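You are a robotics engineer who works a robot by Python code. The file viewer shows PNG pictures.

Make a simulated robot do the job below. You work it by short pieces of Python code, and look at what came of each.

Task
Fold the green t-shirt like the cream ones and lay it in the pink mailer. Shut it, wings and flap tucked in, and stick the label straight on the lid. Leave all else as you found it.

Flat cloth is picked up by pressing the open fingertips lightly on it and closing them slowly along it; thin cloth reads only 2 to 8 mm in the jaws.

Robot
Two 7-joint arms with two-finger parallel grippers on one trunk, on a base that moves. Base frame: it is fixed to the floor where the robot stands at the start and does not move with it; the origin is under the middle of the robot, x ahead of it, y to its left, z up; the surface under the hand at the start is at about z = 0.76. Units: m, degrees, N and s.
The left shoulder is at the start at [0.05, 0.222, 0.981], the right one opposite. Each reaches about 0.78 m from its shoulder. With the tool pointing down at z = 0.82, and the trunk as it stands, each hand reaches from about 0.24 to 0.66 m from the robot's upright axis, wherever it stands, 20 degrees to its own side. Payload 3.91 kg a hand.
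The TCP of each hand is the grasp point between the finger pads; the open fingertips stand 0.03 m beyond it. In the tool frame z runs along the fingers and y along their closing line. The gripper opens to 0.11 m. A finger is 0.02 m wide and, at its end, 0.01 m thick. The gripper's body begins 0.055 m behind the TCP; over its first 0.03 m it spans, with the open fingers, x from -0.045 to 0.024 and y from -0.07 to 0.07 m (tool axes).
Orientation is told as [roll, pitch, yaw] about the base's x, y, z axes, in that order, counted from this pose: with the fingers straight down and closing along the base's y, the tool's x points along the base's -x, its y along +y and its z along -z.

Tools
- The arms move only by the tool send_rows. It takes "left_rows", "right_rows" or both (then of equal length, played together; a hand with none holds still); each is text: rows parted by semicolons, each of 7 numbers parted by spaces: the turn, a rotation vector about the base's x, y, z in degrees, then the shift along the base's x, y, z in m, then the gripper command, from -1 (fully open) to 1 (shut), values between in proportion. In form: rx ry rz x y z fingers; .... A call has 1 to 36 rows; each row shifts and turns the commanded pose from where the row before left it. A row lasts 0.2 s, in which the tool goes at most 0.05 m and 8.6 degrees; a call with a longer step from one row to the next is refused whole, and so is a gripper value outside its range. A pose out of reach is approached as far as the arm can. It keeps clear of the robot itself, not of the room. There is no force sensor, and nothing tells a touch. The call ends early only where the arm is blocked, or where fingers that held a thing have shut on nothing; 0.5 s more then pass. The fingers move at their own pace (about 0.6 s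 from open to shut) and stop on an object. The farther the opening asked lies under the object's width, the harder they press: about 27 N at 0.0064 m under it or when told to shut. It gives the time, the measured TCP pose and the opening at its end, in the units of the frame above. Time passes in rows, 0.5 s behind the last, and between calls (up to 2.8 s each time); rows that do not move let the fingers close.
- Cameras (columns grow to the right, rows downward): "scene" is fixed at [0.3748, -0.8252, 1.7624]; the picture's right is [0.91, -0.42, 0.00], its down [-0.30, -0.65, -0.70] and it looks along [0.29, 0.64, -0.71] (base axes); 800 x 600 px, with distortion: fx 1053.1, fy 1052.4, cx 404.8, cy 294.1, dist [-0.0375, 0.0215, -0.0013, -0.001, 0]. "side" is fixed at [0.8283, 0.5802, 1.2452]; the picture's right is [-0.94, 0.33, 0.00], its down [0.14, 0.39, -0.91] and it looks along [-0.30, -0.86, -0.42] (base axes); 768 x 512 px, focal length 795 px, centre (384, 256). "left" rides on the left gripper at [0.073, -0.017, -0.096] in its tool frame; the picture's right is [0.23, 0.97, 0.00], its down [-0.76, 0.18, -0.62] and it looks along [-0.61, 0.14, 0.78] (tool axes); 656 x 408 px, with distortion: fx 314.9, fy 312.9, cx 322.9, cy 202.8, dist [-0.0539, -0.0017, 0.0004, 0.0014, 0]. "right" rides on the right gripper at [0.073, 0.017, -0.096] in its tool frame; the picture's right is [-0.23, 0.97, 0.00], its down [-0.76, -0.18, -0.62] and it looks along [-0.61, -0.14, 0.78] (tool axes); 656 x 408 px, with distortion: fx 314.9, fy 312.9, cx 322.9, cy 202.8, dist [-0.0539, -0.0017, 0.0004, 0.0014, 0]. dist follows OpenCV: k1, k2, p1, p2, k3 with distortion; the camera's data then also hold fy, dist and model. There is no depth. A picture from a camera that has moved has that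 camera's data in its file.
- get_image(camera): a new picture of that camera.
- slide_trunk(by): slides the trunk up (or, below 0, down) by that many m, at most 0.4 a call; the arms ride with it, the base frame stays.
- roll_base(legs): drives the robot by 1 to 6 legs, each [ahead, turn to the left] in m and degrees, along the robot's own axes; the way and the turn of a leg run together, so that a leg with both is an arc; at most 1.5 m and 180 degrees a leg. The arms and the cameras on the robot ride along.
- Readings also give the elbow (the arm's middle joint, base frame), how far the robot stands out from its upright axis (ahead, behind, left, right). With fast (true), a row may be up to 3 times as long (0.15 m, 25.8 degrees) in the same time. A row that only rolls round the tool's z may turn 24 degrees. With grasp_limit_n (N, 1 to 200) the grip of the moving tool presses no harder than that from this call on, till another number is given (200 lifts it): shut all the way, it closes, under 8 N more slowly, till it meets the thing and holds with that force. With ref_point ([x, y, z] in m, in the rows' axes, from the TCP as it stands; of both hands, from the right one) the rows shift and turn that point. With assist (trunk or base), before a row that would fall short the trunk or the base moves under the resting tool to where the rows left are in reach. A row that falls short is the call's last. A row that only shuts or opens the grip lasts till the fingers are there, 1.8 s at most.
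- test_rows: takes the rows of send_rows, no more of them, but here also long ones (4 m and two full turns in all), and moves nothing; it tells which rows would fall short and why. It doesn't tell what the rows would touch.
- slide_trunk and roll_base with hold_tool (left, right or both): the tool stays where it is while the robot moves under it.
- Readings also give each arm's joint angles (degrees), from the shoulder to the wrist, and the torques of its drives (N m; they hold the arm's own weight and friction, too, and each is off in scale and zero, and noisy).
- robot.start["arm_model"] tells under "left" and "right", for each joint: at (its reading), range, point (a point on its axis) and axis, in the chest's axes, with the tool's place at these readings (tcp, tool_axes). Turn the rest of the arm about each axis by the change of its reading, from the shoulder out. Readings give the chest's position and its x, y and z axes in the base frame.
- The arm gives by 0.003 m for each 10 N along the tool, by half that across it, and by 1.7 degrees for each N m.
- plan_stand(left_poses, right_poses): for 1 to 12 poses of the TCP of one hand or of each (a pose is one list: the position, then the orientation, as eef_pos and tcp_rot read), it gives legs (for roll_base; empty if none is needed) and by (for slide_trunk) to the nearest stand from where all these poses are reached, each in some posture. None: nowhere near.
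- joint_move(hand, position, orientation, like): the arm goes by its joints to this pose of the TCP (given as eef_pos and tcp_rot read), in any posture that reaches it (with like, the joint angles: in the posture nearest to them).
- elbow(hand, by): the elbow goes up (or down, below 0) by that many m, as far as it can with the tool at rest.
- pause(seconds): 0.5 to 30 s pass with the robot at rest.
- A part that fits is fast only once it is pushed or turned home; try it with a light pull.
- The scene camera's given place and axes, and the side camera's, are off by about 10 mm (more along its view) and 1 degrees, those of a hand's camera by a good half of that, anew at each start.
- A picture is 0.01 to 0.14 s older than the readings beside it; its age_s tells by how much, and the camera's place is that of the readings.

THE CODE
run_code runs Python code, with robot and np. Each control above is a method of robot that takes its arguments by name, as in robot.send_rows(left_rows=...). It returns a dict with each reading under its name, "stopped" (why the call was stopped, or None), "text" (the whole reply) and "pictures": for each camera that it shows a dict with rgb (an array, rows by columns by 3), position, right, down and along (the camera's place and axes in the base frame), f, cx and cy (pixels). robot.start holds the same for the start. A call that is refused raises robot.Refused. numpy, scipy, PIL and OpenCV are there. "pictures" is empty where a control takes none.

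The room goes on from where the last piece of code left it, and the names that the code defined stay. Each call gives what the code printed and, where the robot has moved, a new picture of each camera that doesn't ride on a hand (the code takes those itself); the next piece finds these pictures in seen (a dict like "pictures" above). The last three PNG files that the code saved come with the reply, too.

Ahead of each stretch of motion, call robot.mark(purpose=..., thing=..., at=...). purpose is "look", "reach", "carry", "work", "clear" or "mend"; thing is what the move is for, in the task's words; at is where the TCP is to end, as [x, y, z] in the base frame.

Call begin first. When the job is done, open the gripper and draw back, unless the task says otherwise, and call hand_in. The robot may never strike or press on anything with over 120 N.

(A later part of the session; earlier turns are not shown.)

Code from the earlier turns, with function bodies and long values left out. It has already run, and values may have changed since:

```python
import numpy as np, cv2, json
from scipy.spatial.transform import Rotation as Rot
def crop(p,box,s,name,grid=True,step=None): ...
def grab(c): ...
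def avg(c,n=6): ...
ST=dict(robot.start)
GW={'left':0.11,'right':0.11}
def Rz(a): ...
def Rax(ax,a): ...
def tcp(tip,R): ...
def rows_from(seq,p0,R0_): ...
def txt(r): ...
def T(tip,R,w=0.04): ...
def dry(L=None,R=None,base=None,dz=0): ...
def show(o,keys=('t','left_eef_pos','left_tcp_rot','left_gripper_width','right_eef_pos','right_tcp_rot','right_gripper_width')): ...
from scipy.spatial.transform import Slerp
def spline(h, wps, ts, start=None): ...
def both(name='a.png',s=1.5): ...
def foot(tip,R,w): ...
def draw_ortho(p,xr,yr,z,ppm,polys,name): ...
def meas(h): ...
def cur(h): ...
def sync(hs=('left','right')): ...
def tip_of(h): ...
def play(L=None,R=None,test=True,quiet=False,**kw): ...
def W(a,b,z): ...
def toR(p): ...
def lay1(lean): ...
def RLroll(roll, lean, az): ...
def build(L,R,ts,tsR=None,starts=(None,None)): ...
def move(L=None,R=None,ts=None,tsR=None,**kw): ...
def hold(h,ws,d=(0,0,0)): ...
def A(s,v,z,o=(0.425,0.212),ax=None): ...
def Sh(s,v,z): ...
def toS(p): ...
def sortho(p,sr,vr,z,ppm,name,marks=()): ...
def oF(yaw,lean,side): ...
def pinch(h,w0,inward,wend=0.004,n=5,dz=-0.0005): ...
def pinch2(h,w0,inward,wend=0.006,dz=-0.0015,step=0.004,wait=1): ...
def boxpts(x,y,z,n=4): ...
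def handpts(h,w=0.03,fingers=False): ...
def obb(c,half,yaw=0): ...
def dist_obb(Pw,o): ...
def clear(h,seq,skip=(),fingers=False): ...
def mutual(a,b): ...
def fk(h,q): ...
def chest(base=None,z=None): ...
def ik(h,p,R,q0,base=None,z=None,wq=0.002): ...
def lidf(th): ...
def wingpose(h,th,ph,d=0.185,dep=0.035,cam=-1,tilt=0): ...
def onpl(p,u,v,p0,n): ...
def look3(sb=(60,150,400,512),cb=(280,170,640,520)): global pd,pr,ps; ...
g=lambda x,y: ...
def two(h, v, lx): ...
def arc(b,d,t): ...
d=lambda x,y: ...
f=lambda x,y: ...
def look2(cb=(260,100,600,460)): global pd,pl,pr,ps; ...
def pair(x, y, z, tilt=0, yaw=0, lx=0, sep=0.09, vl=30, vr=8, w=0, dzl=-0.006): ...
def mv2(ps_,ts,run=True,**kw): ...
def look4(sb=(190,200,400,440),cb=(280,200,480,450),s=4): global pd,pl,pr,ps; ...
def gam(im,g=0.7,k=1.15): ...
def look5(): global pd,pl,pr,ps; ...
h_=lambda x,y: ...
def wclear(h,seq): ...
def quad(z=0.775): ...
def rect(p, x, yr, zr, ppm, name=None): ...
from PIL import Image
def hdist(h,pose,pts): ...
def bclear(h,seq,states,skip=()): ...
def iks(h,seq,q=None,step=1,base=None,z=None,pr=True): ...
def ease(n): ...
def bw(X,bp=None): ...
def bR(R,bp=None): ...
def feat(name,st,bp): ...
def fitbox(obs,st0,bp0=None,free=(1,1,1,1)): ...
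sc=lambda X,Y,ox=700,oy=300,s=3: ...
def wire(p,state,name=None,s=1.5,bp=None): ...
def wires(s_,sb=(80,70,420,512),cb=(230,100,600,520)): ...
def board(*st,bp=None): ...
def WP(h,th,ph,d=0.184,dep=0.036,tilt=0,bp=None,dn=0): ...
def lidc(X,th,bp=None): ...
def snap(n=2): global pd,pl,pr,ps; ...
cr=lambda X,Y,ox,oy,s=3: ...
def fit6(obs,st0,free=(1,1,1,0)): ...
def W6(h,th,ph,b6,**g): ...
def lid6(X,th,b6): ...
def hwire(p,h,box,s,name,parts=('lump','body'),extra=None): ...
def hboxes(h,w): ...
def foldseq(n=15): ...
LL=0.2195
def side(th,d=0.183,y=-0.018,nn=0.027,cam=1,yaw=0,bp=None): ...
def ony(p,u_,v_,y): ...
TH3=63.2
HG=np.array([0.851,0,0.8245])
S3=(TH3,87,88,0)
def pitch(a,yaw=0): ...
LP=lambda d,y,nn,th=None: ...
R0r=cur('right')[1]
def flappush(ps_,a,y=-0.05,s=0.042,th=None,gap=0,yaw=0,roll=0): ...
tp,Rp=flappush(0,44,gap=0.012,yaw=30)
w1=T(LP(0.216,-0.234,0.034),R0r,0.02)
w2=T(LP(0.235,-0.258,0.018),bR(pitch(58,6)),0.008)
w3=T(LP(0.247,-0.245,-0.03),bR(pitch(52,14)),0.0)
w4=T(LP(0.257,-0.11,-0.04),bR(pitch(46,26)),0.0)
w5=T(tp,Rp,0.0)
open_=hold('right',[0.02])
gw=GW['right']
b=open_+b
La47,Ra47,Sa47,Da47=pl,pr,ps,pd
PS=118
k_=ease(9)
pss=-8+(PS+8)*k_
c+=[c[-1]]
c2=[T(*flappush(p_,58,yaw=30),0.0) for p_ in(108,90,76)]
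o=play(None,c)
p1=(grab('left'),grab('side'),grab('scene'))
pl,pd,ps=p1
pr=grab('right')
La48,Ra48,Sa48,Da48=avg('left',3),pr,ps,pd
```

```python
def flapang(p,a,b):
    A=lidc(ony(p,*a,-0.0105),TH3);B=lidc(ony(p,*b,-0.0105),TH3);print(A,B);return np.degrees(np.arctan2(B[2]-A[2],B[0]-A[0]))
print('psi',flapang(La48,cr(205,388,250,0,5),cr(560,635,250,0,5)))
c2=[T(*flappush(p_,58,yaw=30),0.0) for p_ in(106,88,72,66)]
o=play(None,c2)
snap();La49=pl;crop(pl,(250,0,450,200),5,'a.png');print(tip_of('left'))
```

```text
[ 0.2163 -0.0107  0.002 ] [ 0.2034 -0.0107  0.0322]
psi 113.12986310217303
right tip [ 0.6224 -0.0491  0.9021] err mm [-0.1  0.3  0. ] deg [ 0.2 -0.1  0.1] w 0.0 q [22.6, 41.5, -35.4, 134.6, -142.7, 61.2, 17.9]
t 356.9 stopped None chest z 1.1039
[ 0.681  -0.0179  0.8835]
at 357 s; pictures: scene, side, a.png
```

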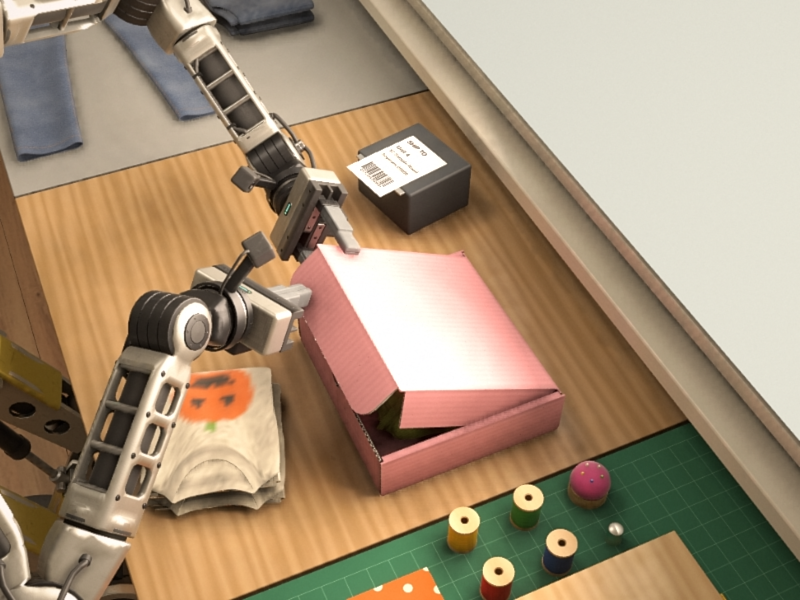

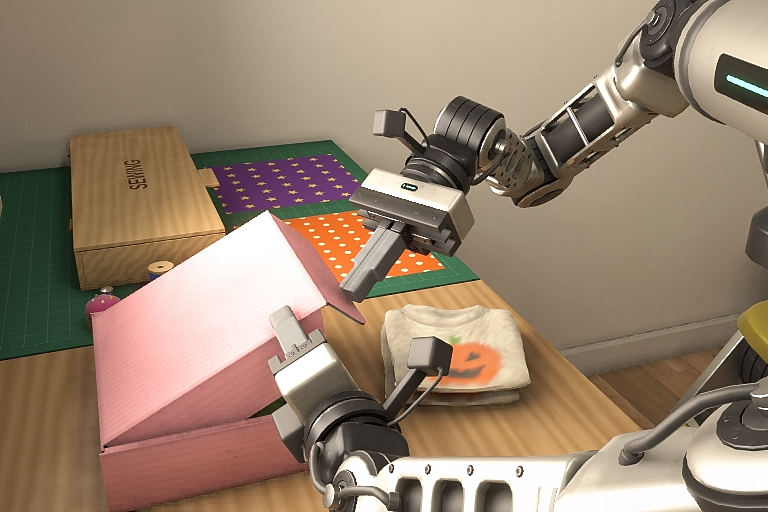

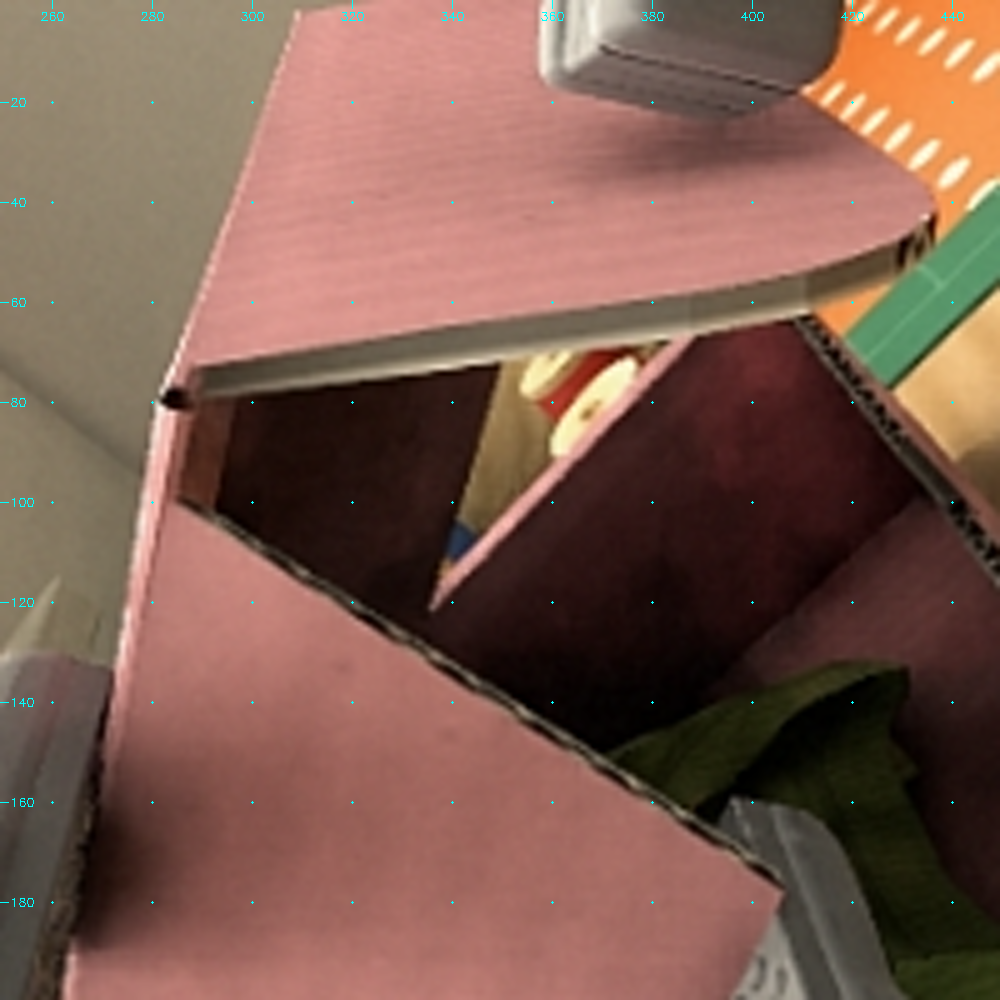

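```python
print('psi',flapang(La49,cr(205,368,250,0,5),cr(690,292,250,0,5)))
crop(pd,(280,220,420,350),7,'a.png');Image.fromarray(wire(pl,(TH3,87,88,71),s=2)).save('b.png')
print(ST.keys())
print({k:v for k,v in ST.items() if 'torque' in k})
```

```text
[ 0.221  -0.0108  0.0009] [ 0.2337 -0.011   0.0323]
psi 67.97870647438918
dict_keys(['stopped', 'text', 't', 'left_eef_pos', 'left_tcp_rot', 'left_gripper_width', 'left_joint angles', 'left_joint torques', 'left_elbow', 'right_eef_pos', 'right_tcp_rot', 'right_gripper_width', 'right_joint angles', 'right_joint torques', 'right_elbow', 'trunk travel left (down, up)', 'robot x, y, heading', 'stands out', 'chest position', 'chest axes', 'pictures', 'arm_model', "left joints allow a turn about the tool's z of", "right joints allow a turn about the tool's z of", 'cut short'])
{'left_joint torques': [11.75, -0.54, 5.8, 1.3, -0.14, 1.02, -0.02], 'right_joint torques': [8.24, 1.57, 4.87, 2.56, -0.24, -0.74, -0.09]}
at 357 s; pictures: a.png, b.png
```

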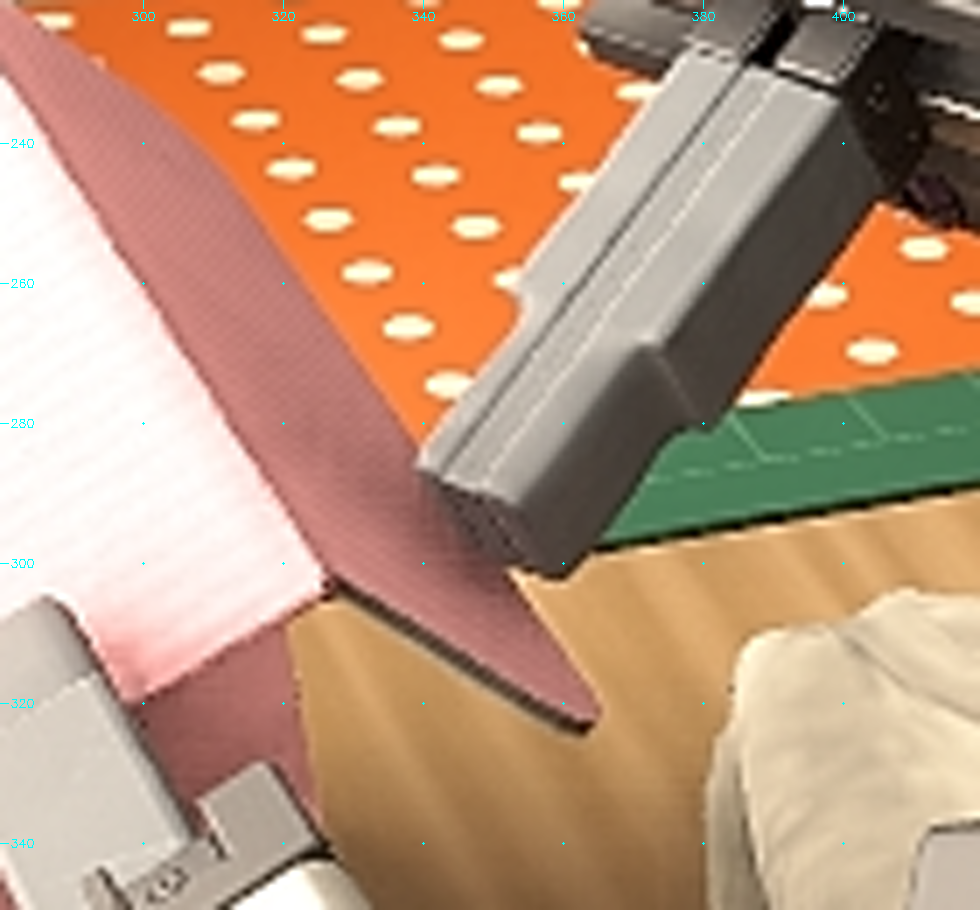

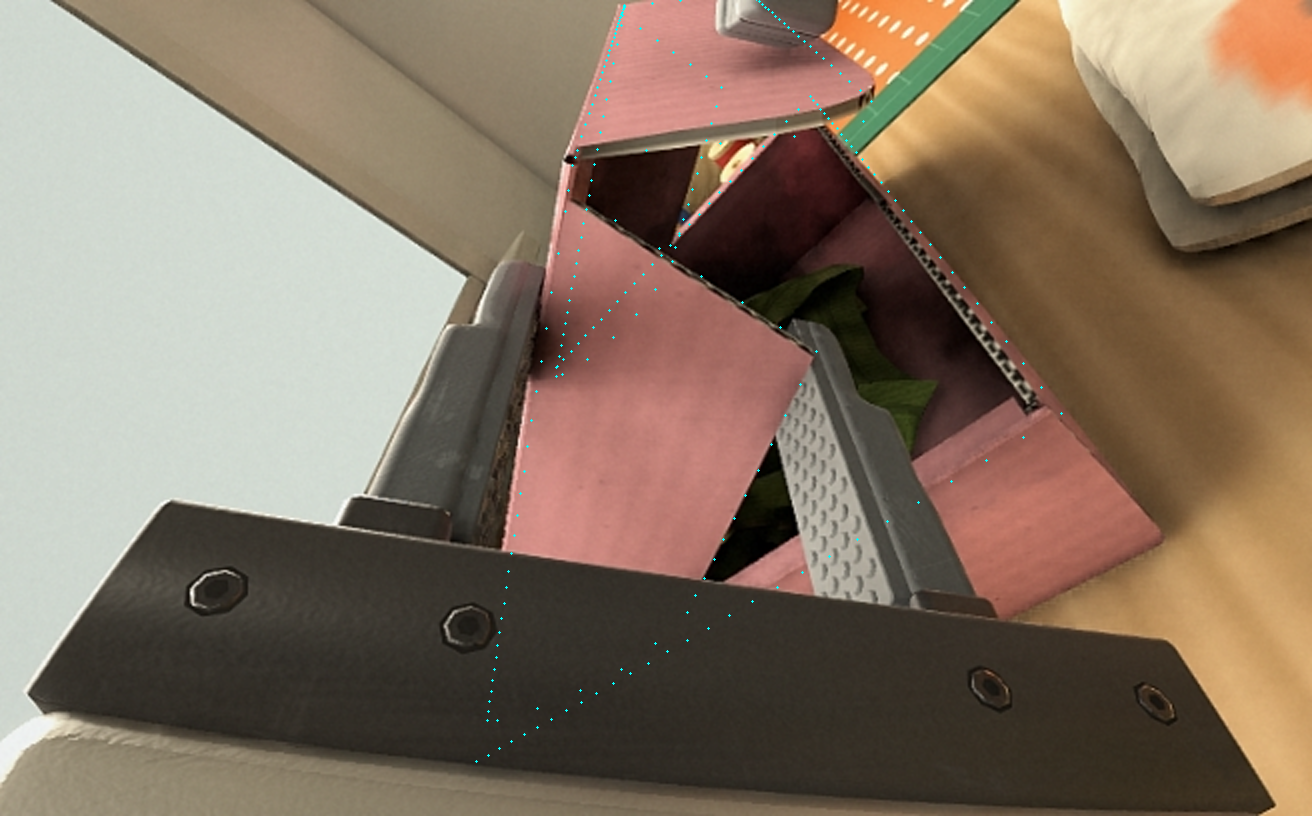

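```python
Ra49,Sa49,Da49=pr,ps,pd
wires((TH3,87,88,68),sb=(80,150,480,512))
```

```text
at 357 s; pictures: a.png, b.png, c.png
```

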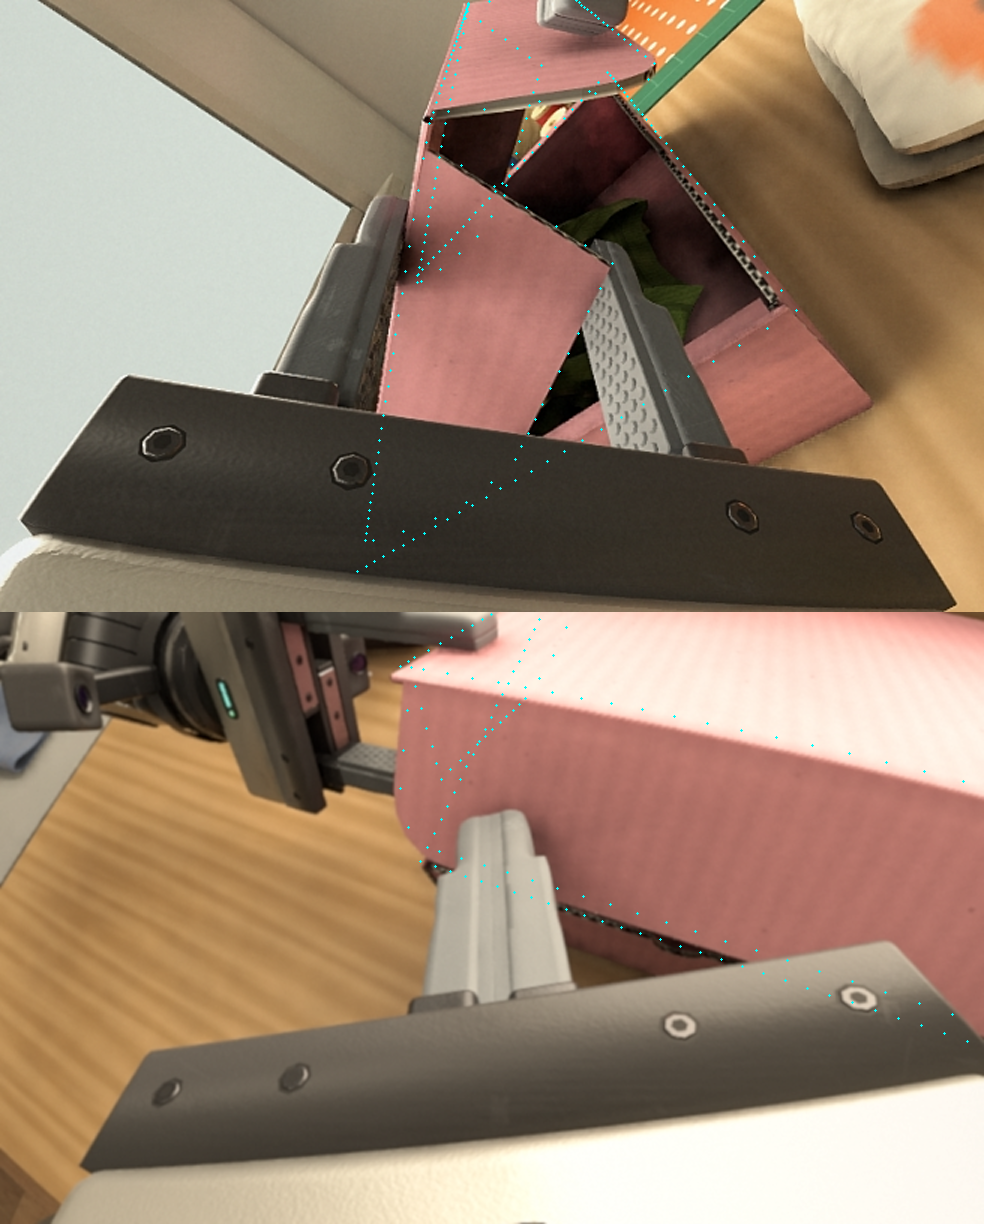

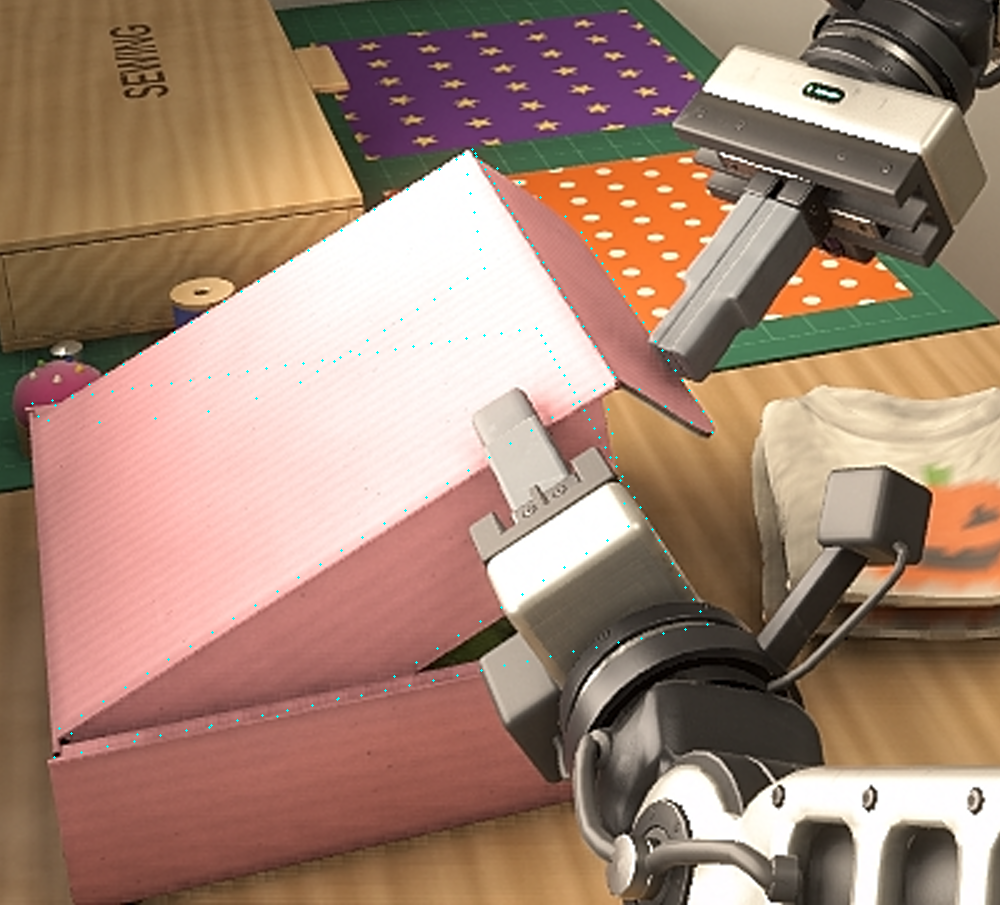

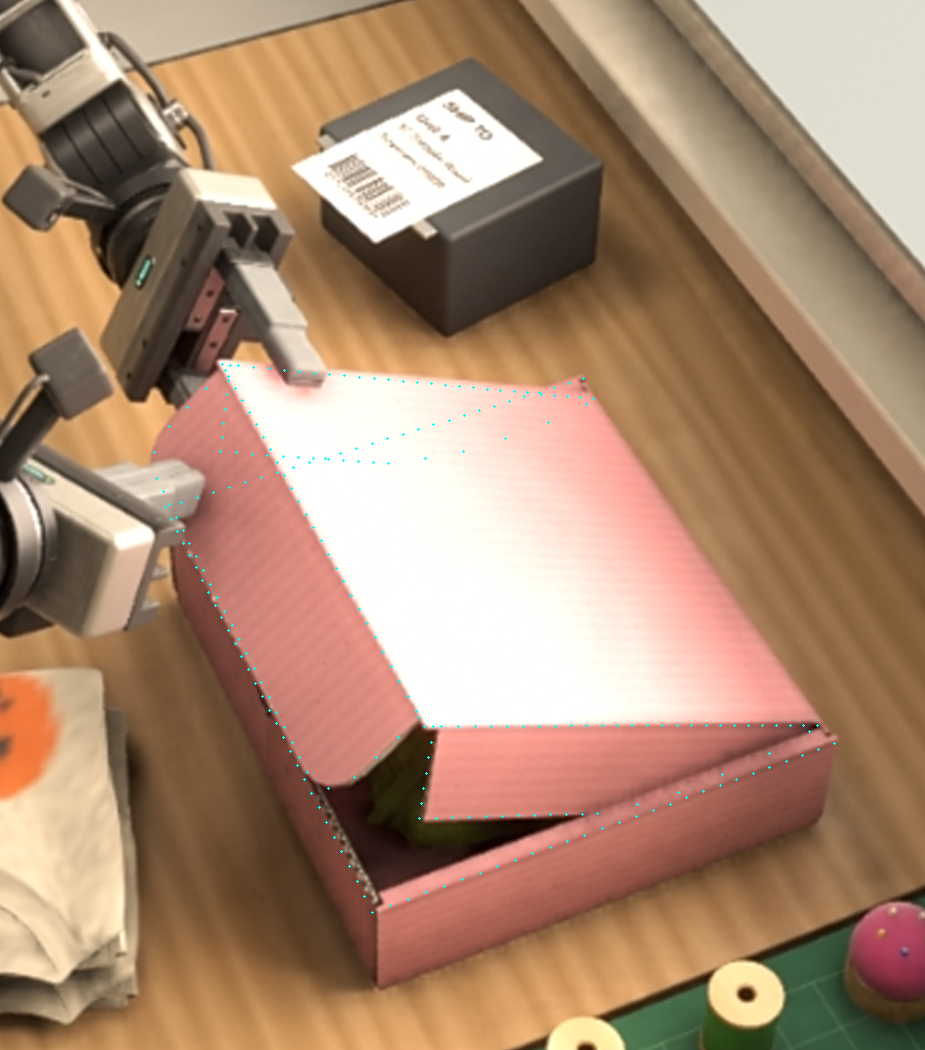

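```python
BP=np.array([0.0048,0.0008,0.1])
def Lc(th,ps_,s=0.034,w=0.042,y=-0.055,v=18,back=0,pr_=False):
    u,n=lidf(th);f=np.radians(ps_);vd=np.cos(f)*u+np.sin(f)*n;m=-np.sin(f)*u+np.cos(f)*n;Y=np.array([0,1.,0])
    K=HG+Y*y+LL*u;B=K+s*vd-0.0015*m;nB=(B-K)@n+0.0015;dA=(B-K)@u-np.sqrt(w*w-nB*nB);A=K+dA*u-0.0015*n
    c=(A-B)/w;z0=np.cross(c,-Y);z0*=np.sign(-z0[2]);vv=np.radians(v);z=z0*np.cos(vv)+Y*np.sin(vv);x=Y*np.cos(vv)-z0*np.sin(vv)
    tip=(A+B)/2-z0*(0.009*np.sin(vv)-0.0005+back)
    if pr_: print('a',round(-dA,4),'pitch',np.degrees(np.arctan2(z0[0],-z0[2])).round(1),'tip',bw(tip).round(4))
    return bw(tip),bR(np.stack([x,np.cross(z,x),z],1))
for v in(10,20,30):
    q=ST['right_joint angles'];print('v',v)
    tp,Rp=Lc(TH3,66,v=v,w=0.044);Rs=Slerp([0,1],Rot.from_matrix([cur('right')[1],Rp]))(np.linspace(0,1,6)).as_matrix();print('turn',np.degrees(Rot.from_matrix(Rp@cur('right')[1].T).magnitude()))
    for k,Q in zip(np.linspace(0,1,6),Rs): q,e,pts=ik('right',tcp(tip_of('right')*(1-k)+tp*k,Q),Q,q)
    for th,ps_ in((TH3,66),(TH3,108),(72,108),(80,106)):
        tp,Rp=Lc(th,ps_,v=v,w=0.044,pr_=True);q,e,pts=ik('right',tcp(tp,Rp),Rp,q);print('   ',np.round(q),round(e,1),np.round(pts[3],2))
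def stop(lean=40,fw=15,y=-0.05,z=0.808,camup=True,gap=0.0):
    zt=np.array([np.sin(np.radians(fw)),-np.sin(np.radians(lean))*np.cos(np.radians(fw)),-np.cos(np.radians(lean))*np.cos(np.radians(fw))])
    x=np.array([0,-np.cos(np.radians(lean)),np.sin(np.radians(lean))])*(1 if camup else -1);R=np.stack([x,np.cross(zt,x),zt],1)
    return np.array([0.87,y,z]),R
for lean,fw,cu in((30,15,True),(40,15,True),(40,25,True),(30,25,True),(40,15,False)):
    tp,Rp=stop(lean,fw,camup=cu);Rs=Slerp([0,1],Rot.from_matrix([cur('left')[1],Rp]))(np.linspace(0,1,6)).as_matrix();q=ST['left_joint angles']
    for k,Q in zip(np.linspace(0,1,6),Rs): q,e,pts=ik('left',tcp(tip_of('left')*(1-k)+tp*k,Q),Q,q)
    print(lean,fw,cu,'turn',np.degrees(Rot.from_matrix(Rp@cur('left')[1].T).magnitude()).round(),np.round(q),round(e,1),np.round(pts[3],2));clear('left',[T(tp,Rp,0)],skip=('lid','stack','box'),fingers=True)
```

```text
v 10
turn 71.36399756694469
a 0.0151 pitch 19.8 tip [ 0.6528 -0.0544  0.9116]
    [  64.   30.  -56.  110. -117.   96.  -38.] 0.0 [ 0.42 -0.3   1.  ]
a 0.0366 pitch 24.4 tip [ 0.6727 -0.0543  0.9002]
    [  62.   30.  -57.  109. -122.   91.  -40.] 0.0 [ 0.41 -0.3   0.99]
a 0.0366 pitch 33.2 tip [ 0.6633 -0.0543  0.8713]
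    [  55.   35.  -60.  118. -134.   82.  -37.] 0.0 [ 0.38 -0.32  0.97]
a 0.0351 pitch 41.8 tip [ 0.6573 -0.0544  0.8441]
    [  47.   39.  -63.  122. -149.   73.  -35.] 0.0 [ 0.35 -0.32  0.94]
v 20
turn 67.30073200692098
a 0.0151 pitch 19.8 tip [ 0.6523 -0.0544  0.913 ]
    [  60.   34.  -51.  109. -110.   89.  -45.] 0.0 [ 0.4  -0.32  0.99]
a 0.0366 pitch 24.4 tip [ 0.6721 -0.0543  0.9015]
    [  58.   34.  -52.  108. -115.   83.  -47.] 0.0 [ 0.39 -0.31  0.98]
a 0.0366 pitch 33.2 tip [ 0.6624 -0.0543  0.8725]
    [  49.   39.  -53.  116. -125.   73.  -47.] 0.0 [ 0.36 -0.33  0.96]
a 0.0351 pitch 41.8 tip [ 0.6563 -0.0544  0.8452]
    [  41.   42.  -54.  121. -138.   62.  -46.] 0.0 [ 0.32 -0.33  0.94]
v 30
turn 64.38417143167591
a 0.0151 pitch 19.8 tip [ 0.6518 -0.0544  0.9143]
    [  55.   37.  -47.  107. -102.   82.  -52.] 0.0 [ 0.38 -0.32  0.97]
a 0.0366 pitch 24.4 tip [ 0.6715 -0.0543  0.9028]
    [  53.   36.  -47.  106. -106.   77.  -56.] 0.0 [ 0.38 -0.32  0.97]
a 0.0366 pitch 33.2 tip [ 0.6616 -0.0543  0.8737]
    [  44.   41.  -47.  113. -114.   66.  -58.] 0.0 [ 0.34 -0.33  0.95]
a 0.0351 pitch 41.8 tip [ 0.6553 -0.0544  0.8463]
    [  36.   44.  -48.  117. -123.   54.  -61.] 0.0 [ 0.3  -0.34  0.93]
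30 15 True turn 80.0 [  83.    0. -108.   31.  117.  -44.  130.] 0.0 [0.6  0.23 1.06]
left {'table': (0.04, 0), 'printer': (0.092, 0), 'label': (0.101, 0)}
40 15 True turn 75.0 [  80.    7. -102.   38.  119.  -37.  125.] 0.0 [0.6  0.27 1.05]
left {'table': (0.039, 0), 'printer': (0.07, 0), 'label': (0.079, 0)}
40 25 True turn 73.0 [ 76.  12. -93.  53.  81. -31. 156.] 0.0 [0.6  0.3  1.03]
left {'table': (0.038, 0), 'printer': (0.07, 0), 'label': (0.079, 0)}
30 25 True turn 78.0 [ 77.   8. -90.  49.  73. -42. 156.] 0.0 [0.6  0.27 1.03]
left {'table': (0.039, 0), 'printer': (0.092, 0), 'label': (0.1, 0)}
40 15 False turn 130.0 [  91.    0. -142.   38.   -4.   30.  104.] 0.0 [0.6  0.24 1.09]
left {'table': (0.039, 0), 'printer': (0.019, 0), 'label': (0.026, 0)}
at 357 s; pictures: none, as the robot has not moved
```

```python
tp,Rp=Lc(TH3,64,w=0.044,back=0.010,pr_=True);sl_=Slerp([0,1],Rot.from_matrix([cur('right')[1],Rp]))
w1=T(np.array([0.624,-0.052,0.926]),sl_(0.3).as_matrix(),0.012)
w2=T(np.array([0.640,-0.054,0.936]),sl_(0.75).as_matrix(),0.036)
_,b=build(None,[w1,w2,T(tp,Rp,0.044)],[3,7,10]);print(len(b))
bclear('right',b,[(TH3,87,88,68)]*len(b));bclear('right',b[1:],[(TH3,87,88,58)]*len(b));mutual([(*cur('left'),0.055)],b)
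robot.mark(purpose='reach',thing="pink mailer's lid and flap",at=[float(x) for x in b[-1][0]])
o=play(None,b)
snap();wires((TH3,87,88,64),sb=(80,150,480,512))
```

```text
a 0.0146 pitch 18.7 tip [ 0.6487 -0.0544  0.9228]
10
right {'lid': (0.008, 'tip+', 9), 'wleft': (0.0423, 'tip+', 9), 'wright': (0.1176, 'body', 1), 'flap': (0.0061, 'tip+', 0)}
right {'lid': (0.008, 'tip+', 8), 'wleft': (0.0423, 'tip+', 8), 'wright': (0.1176, 'body', 0), 'flap': (0.0069, 'tip-', 8)}
hands apart 0.032 9
right tip [ 0.6489 -0.0539  0.9235] err mm [0.2 0.5 0.7] deg [ 0.  -0.2  0.4] w 0.0439 q [63.3, 33.6, -53.3, 109.8, -108.2, 90.5, -42.1]
t 359.3 stopped None chest z 1.1039
at 359 s; pictures: scene, side, a.png, b.png, c.png
```

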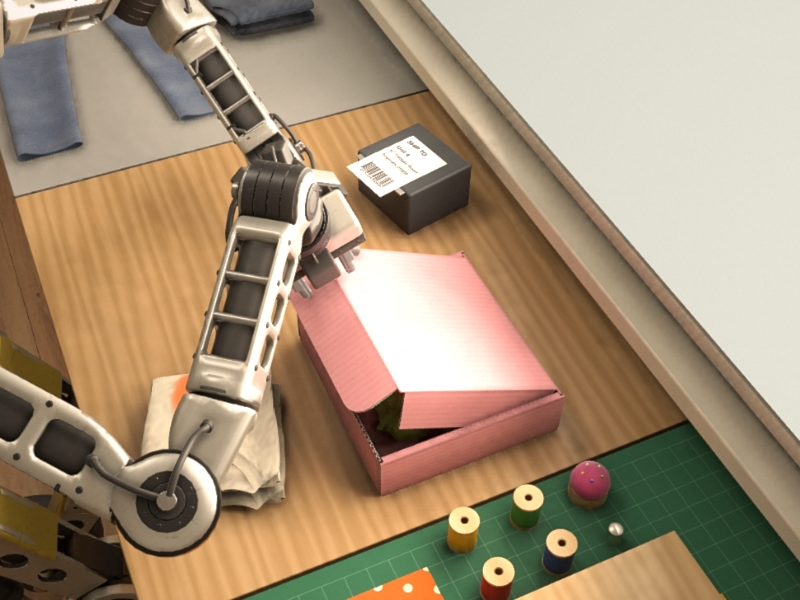

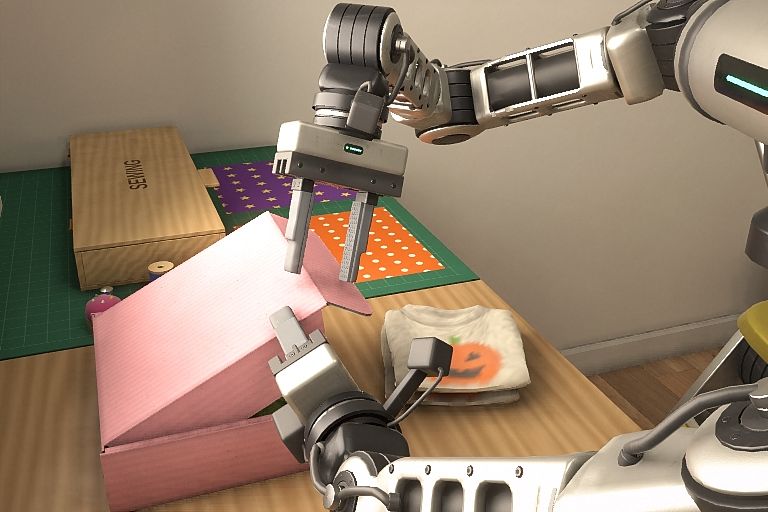

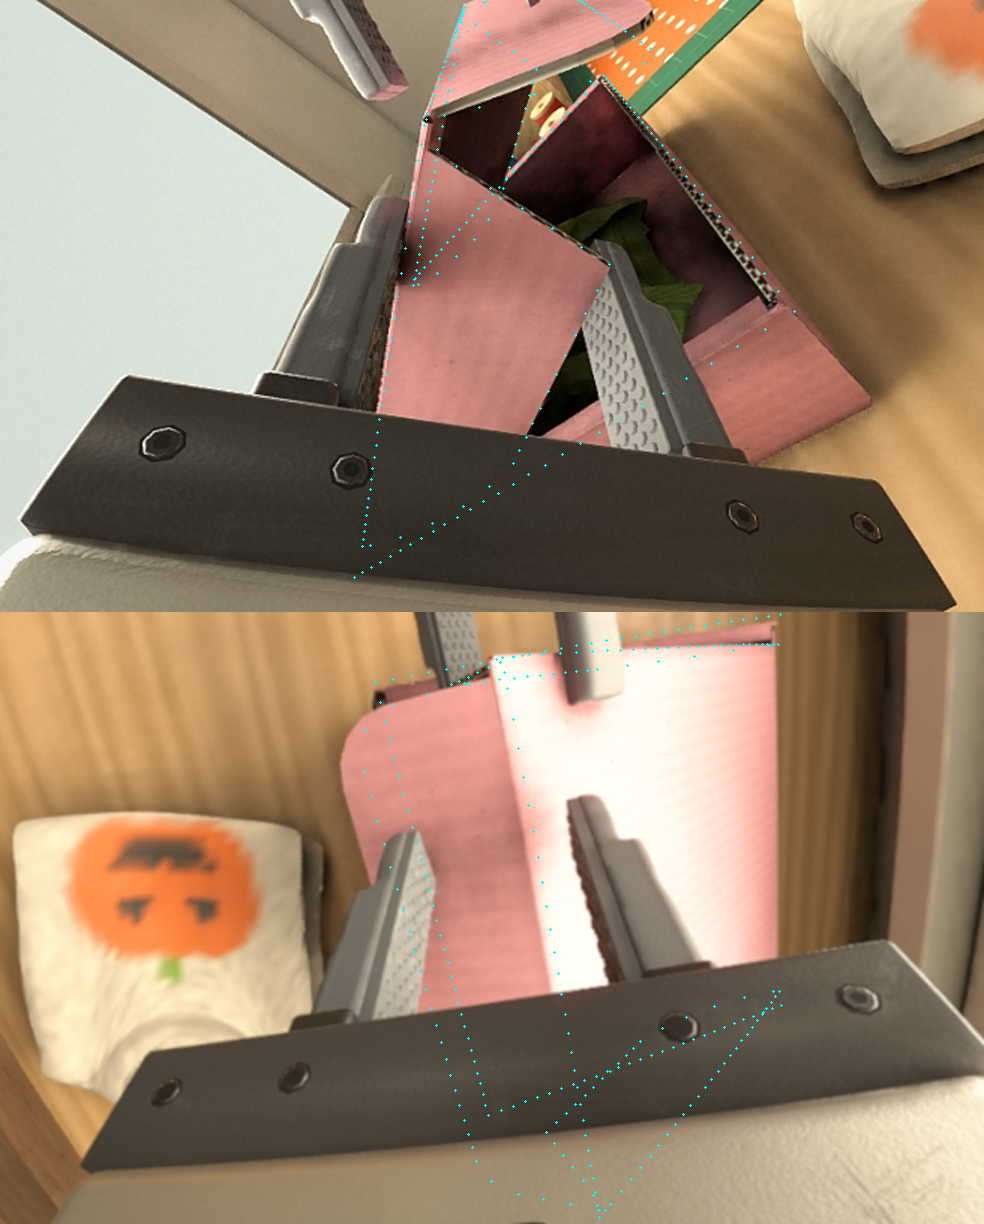

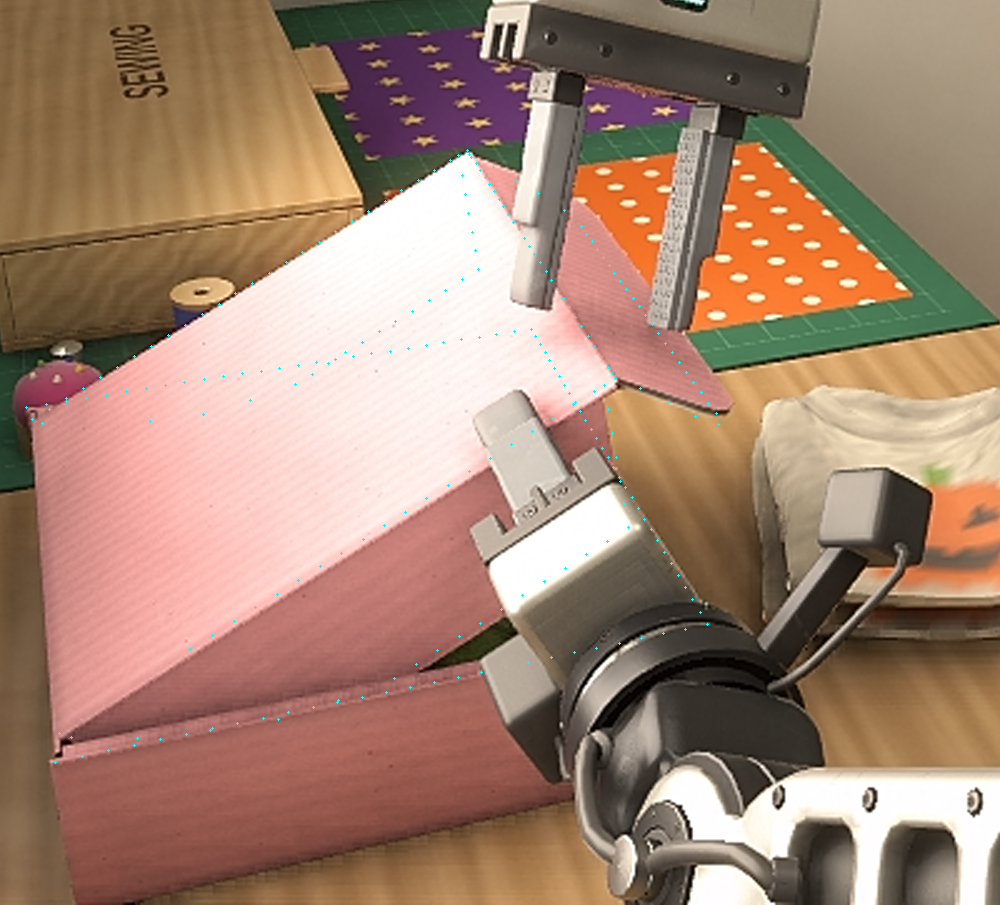

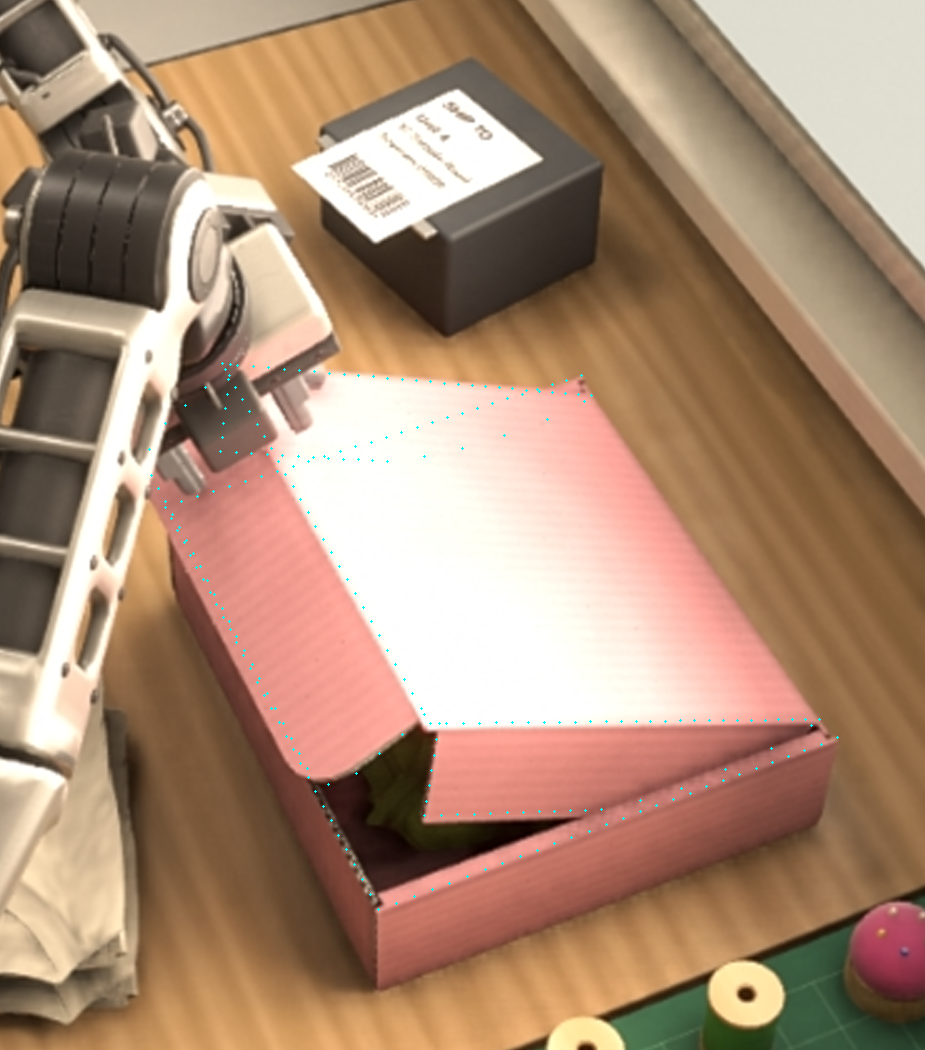

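```python
La50,Ra50,Sa50,Da50=pl,pr,ps,pd
print('psi',flapang(La50,cr(434,112,0,0,1.5),cr(590,50,0,0,1.5)))
LL=0.2205;BP=np.array([0.0042,0.0008,0.1])
yy,zz=np.meshgrid(np.arange(-0.12,0.011,0.002),np.arange(0.762,0.8262,0.002));BACK=bw(np.stack([np.full(yy.size,0.853),yy.ravel(),zz.ravel()],1))
tS2,RS2=stop(36,16,y=-0.062,z=0.811)
for x in np.arange(0.866,0.882,0.002):
    tS2[0]=x;r=hdist('left',T(tS2,RS2,0),BACK);k=min(r,key=r.get);print(round(x,3),k,round(r[k],4),end=' | ')
tS2[0]=0.8765
R0l=cur('left')[1];sl_=Slerp([0,1],Rot.from_matrix([R0l,RS2]));t0=tip_of('left')
ws=[T(t0+[0.002,0.038,0.002],R0l,0.068),T(np.array([0.765,0.035,0.905]),sl_(0.45).as_matrix(),0.035),T(np.array([0.868,-0.02,0.862]),sl_(0.92).as_matrix(),0.0),T(tS2+[0.004,0.008,0.012],RS2,0.0),T(tS2,RS2,0.0)]
open_=hold('left',[0.067]);gw=GW['left'];GW['left']=0.067
a,_=build(ws,None,[3,8,13,16,18]);GW['left']=gw;a=open_+a;print(len(a))
tp,Rp=Lc(TH3,60,s=0.032,w=0.044,back=0.0005,pr_=True)
bclear('left',a[3:],[(TH3,87,88,60)]*len(a));clear('left',a[:-3],skip=('lid',),fingers=True);print([round(min(hdist('left',s,BACK).values()),4) for s in a[-8:]]);mutual(a,[T(tp,Rp,0.044)]);iks('left',a,step=4);dry(a,None)
```

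```text
[ 0.2209 -0.0111  0.0016] [ 0.2419 -0.0111  0.0324]
psi 55.71312302279105
0.866 tip+ -0.005 | 0.868 fin+ -0.0043 | 0.87 fin+ -0.0048 | 0.872 fin+ -0.0054 | 0.874 fin+ -0.0058 | 0.876 fin+ -0.0042 | 0.878 fin+ -0.0026 | 0.88 fin+ -0.001 | 0.882 fin+ 0.0007 | 20
a 0.0163 pitch 13.5 tip [ 0.6514 -0.0544  0.9155]
left {'lid': (-0.0014, 'fin+', 16), 'wleft': (-0.0011, 'body', 16), 'wright': (0.1602, 'tip+', 16), 'flap': (0.0418, 'tip-', 0)}
left {'table': (0.049, 0), 'printer': (0.075, 12), 'label': (0.06, 1), 'box': (0.009, 0), 'stack': (0.089, 0)}
[0.0538, 0.0373, 0.027, 0.0169, 0.0116, 0.0036, -0.0009, -0.0037]
hands apart 0.028 0
0 [  78.   37. -116.   90.   48.   37.  142.] 0.0 elbow [0.59 0.42 1.04]
4 [  81.   43. -119.   93.   45.   39.  145.] 0.0 elbow [0.58 0.45 1.06]
8 [  96.   44. -125.   97.   54.   18.  165.] 0.0 elbow [0.58 0.45 1.12]
12 [ 107.   22. -138.   83.   90.    2.  170.] 14.6 elbow [0.6  0.35 1.17]
16 [  85.    6. -107.   39.  121.  -39.  128.] 0.0 elbow [0.6  0.26 1.07]
19 [  81.    0. -106.   29.  122.  -40.  125.] 0.0 elbow [0.59 0.23 1.05]
left hand would fall short: row 12, 13, 14, 15, 17 (row 12: joint 3, 7 at its end (1 is at the shoulder); short by 0.02 m and 6.0 degrees; another posture of the arm reaches the last pose; with assist the robot looks for a place from which the rows are in reach)
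at 359 s; pictures: scene, side
```

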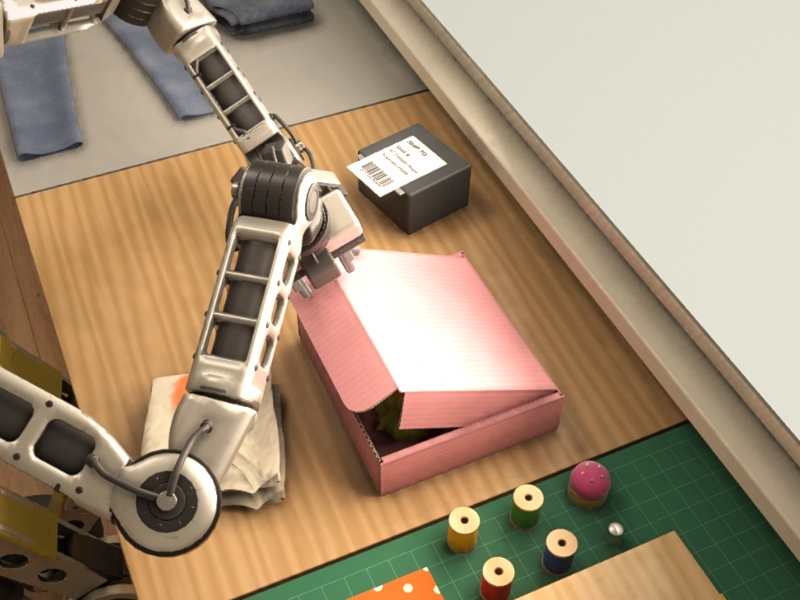

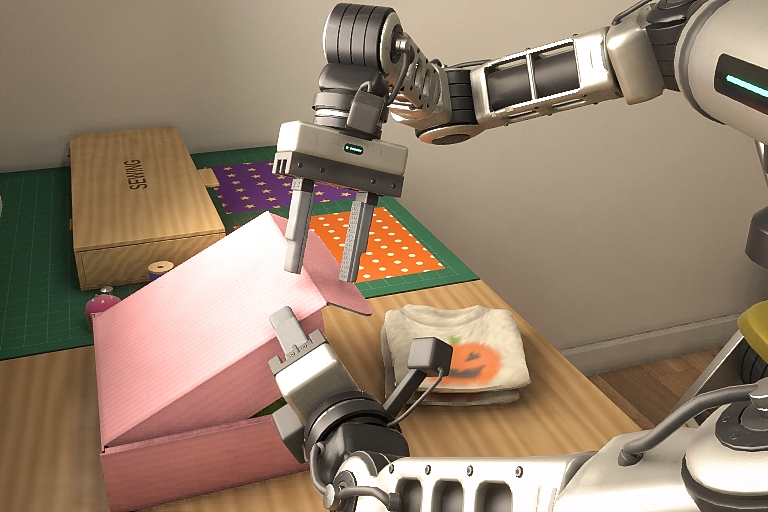

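```python
Bd=board(61,87,88,60);LIDP=np.vstack([Bd['lid'][Bd['lid'][:,1]>-0.14][::3],Bd['wleft'][::3]])
def stop(lean,fw,roll,y=-0.05,z=0.811):
    zt=np.array([np.sin(np.radians(fw)),-np.sin(np.radians(lean))*np.cos(np.radians(fw)),-np.cos(np.radians(lean))*np.cos(np.radians(fw))])
    x=np.array([0,-np.cos(np.radians(lean)),np.sin(np.radians(lean))]);R=np.stack([x,np.cross(zt,x),zt],1)@Rz(roll)
    tip=np.array([0.91,y,z]);TOP=BACK[BACK[:,2]>0.80]
    for i in range(12):
        r=hdist('left',T(tip,R,0),TOP);tip[0]-=min(v for k,v in r.items() if k[:3] in('tip','fin'))
    r=hdist('left',T(tip,R,0),np.vstack([LIDP,TOP]));return tip,R,min(v for k,v in r.items() if k[:3] not in('tip','fin'))
cands=[]
for lean in(10,20,30,40):
    for fw in(5,15,25):
        for roll in range(-180,180,30):
            tip,R,cl=stop(lean,fw,roll);wr=tip-R[:,2]*0.22;reach=np.linalg.norm(wr-[0.315,0.318,1.104])
            turn=np.degrees(Rot.from_matrix(R@R0l.T).magnitude())
            if cl>0.008 and reach<0.59: cands.append((turn,lean,fw,roll,tip.round(3),round(cl,3),round(reach,3)))
cands.sort(key=lambda c:c[0])
for c in cands[:40]: print(c)
```

```text
(np.float64(51.629245532975354), 40, 15, 60, array([ 0.882, -0.05 ,  0.811]), 0.018, np.float64(0.575))
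(np.float64(61.236956772752215), 30, 15, 60, array([ 0.88 , -0.05 ,  0.811]), 0.017, np.float64(0.582))
(np.float64(80.23953113233921), 40, 15, 120, array([ 0.877, -0.05 ,  0.811]), 0.009, np.float64(0.571))
(np.float64(97.76281299293527), 40, 15, -30, array([ 0.882, -0.05 ,  0.811]), 0.011, np.float64(0.575))
(np.float64(100.75191495691361), 30, 15, -30, array([ 0.881, -0.05 ,  0.811]), 0.015, np.float64(0.583))
(np.float64(104.02840383917949), 40, 15, 150, array([ 0.882, -0.05 ,  0.811]), 0.011, np.float64(0.575))
(np.float64(109.19825909948929), 30, 15, 150, array([ 0.881, -0.05 ,  0.811]), 0.015, np.float64(0.583))
(np.float64(121.28059930745952), 20, 25, -60, array([ 0.882, -0.05 ,  0.811]), 0.011, np.float64(0.571))
(np.float64(122.7503644110344), 10, 25, -60, array([ 0.882, -0.05 ,  0.811]), 0.015, np.float64(0.588))
(np.float64(123.16178317252808), 40, 15, -60, array([ 0.877, -0.05 ,  0.811]), 0.014, np.float64(0.571))
(np.float64(124.43915727139235), 30, 15, -60, array([ 0.876, -0.05 ,  0.811]), 0.018, np.float64(0.578))
(np.float64(143.94016045197293), 10, 25, -90, array([ 0.877, -0.05 ,  0.811]), 0.013, np.float64(0.584))
(np.float64(144.28367252708054), 20, 25, -90, array([ 0.879, -0.05 ,  0.811]), 0.009, np.float64(0.568))
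(np.float64(149.54426071444627), 30, 15, -90, array([ 0.876, -0.05 ,  0.811]), 0.017, np.float64(0.578))
(np.float64(149.64830654215808), 40, 15, -90, array([ 0.877, -0.05 ,  0.811]), 0.016, np.float64(0.571))
(np.float64(175.2622364331939), 30, 15, -120, array([ 0.88 , -0.05 ,  0.811]), 0.017, np.float64(0.582))
(np.float64(176.58385042860758), 40, 15, -120, array([ 0.882, -0.05 ,  0.811]), 0.018, np.float64(0.575))
at 359 s; pictures: none, as the robot has not moved
```

```python
def stoppath(lean,fw,roll,y=-0.05):
    tS2,RS2,cl=stop(lean,fw,roll,y=y);sl_=Slerp([0,1],Rot.from_matrix([R0l,RS2]));t0=tip_of('left')
    ws=[T(t0+[0.002,0.038,0.002],R0l,0.068),T(np.array([0.765,0.04,0.90]),sl_(0.45).as_matrix(),0.035),T(np.array([0.872,-0.01,0.862]),sl_(0.92).as_matrix(),0.0),T(tS2+[0.004,0.008,0.012],RS2,0.0),T(tS2+[0.001,0,0],RS2,0.0)]
    open_=hold('left',[0.067]);gw=GW['left'];GW['left']=0.067
    a,_=build(ws,None,[3,7,11,14,16]);GW['left']=gw;return open_+a,tS2,RS2,cl
for c in((40,15,60),(40,15,45),(40,15,75),(45,12,60),(40,15,120)):
    a,tS2,RS2,cl=stoppath(*c);print('==',c,tS2.round(3),round(cl,3),len(a));iks('left',a,step=5)
    t_=robot.test_rows(left_rows=txt(rows_from(a,*cur('left'))))['text'];print(t_[:200])
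```

```text
== (40, 15, 60) [ 0.882 -0.05   0.811] 0.018 17
0 [  78.   37. -116.   90.   48.   37.  142.] 0.0 elbow [0.59 0.42 1.04]
5 [  89.   43. -124.   93.   42.   34.  152.] 0.0 elbow [0.58 0.45 1.09]
10 [ 105.   17. -145.   70.   47.   18.  170.] 18.6 elbow [0.61 0.33 1.16]
15 [  94.    4. -145.   53.   50.   11.  170.] 30.2 elbow [0.61 0.26 1.11]
16 [  94.    4. -145.   52.   50.   11.  170.] 29.9 elbow [0.61 0.26 1.11]
left hand would fall short: row 10, 11, 12, 14 (row 10: joint 3, 7 at its end (1 is at the shoulder); short by 0.019 m and 4.0 degrees; another posture of the arm reaches the last pose; with assist th
== (40, 15, 45) [ 0.883 -0.05   0.811] 0.012 17
0 [  78.   37. -116.   90.   48.   37.  142.] 0.0 elbow [0.59 0.42 1.04]
5 [  89.   44. -123.   94.   44.   33.  152.] 0.0 elbow [0.58 0.46 1.09]
10 [ 106.   17. -145.   73.   61.   13.  170.] 21.2 elbow [0.6  0.33 1.17]
15 [  95.    4. -145.   56.   66.    6.  170.] 33.1 elbow [0.61 0.26 1.11]
16 [  95.    3. -145.   55.   66.    6.  170.] 32.7 elbow [0.6  0.26 1.11]
left hand would fall short: row 10, 11, 12, 14 (row 10: joint 3, 7 at its end (1 is at the shoulder); short by 0.029 m and 6.0 degrees; another posture of the arm reaches the last pose; with assist th
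== (40, 15, 75) [ 0.88  -0.05   0.811] 0.008 17
0 [  78.   37. -116.   90.   48.   37.  142.] 0.0 elbow [0.59 0.42 1.04]
5 [  90.   43. -124.   92.   41.   35.  151.] 0.0 elbow [0.58 0.45 1.09]
10 [ 104.   16. -145.   66.   35.   23.  170.] 14.1 elbow [0.61 0.32 1.16]
15 [  93.    4. -145.   48.   35.   17.  170.] 25.1 elbow [0.61 0.26 1.1 ]
16 [  92.    3. -145.   48.   35.   17.  170.] 24.8 elbow [0.6  0.26 1.1 ]
left hand would fall short: row 11, 12, 14 (row 11: joint 3, 7 at its end (1 is at the shoulder); short by 0.036 m and 7.0 degrees; another posture of the arm reaches the last pose; with assist the ro
== (45, 12, 60) [ 0.881 -0.05   0.811] 0.022 17
0 [  78.   37. -116.   90.   48.   37.  142.] 0.0 elbow [0.59 0.42 1.04]
5 [  89.   43. -124.   92.   42.   35.  152.] 0.0 elbow [0.58 0.45 1.09]
10 [ 103.   17. -145.   67.   48.   24.  170.] 18.0 elbow [0.61 0.33 1.15]
15 [  92.    5. -145.   50.   51.   18.  170.] 29.4 elbow [0.61 0.27 1.1 ]
16 [  92.    5. -145.   49.   51.   18.  170.] 29.1 elbow [0.61 0.26 1.1 ]
left hand would fall short: row 10, 11, 12, 14 (row 10: joint 3, 7 at its end (1 is at the shoulder); short by 0.017 m and 3.0 degrees; another posture of the arm reaches the last pose; with assist th
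== (40, 15, 120) [ 0.877 -0.05   0.811] 0.009 24
0 [  78.   37. -116.   90.   48.   37.  142.] 0.0 elbow [0.59 0.42 1.04]
5 [  81.   43. -120.   92.   43.   40.  145.] 0.0 elbow [0.58 0.45 1.06]
10 [ 103.   34. -135.   81.   25.   36.  153.] 0.0 elbow [0.59 0.41 1.15]
15 [ 102.   11. -145.   53.   12.   34.  157.] 0.0 elbow [0.61 0.29 1.15]
20 [  92.   -0. -145.   35.    1.   33.  162.] 0.0 elbow [0.6  0.24 1.1 ]
23 [  90.   -2. -145.   33.    1.   33.  162.] 0.0 elbow [0.6  0.23 1.09]
every row is in reach
at 359 s; pictures: scene, side
```

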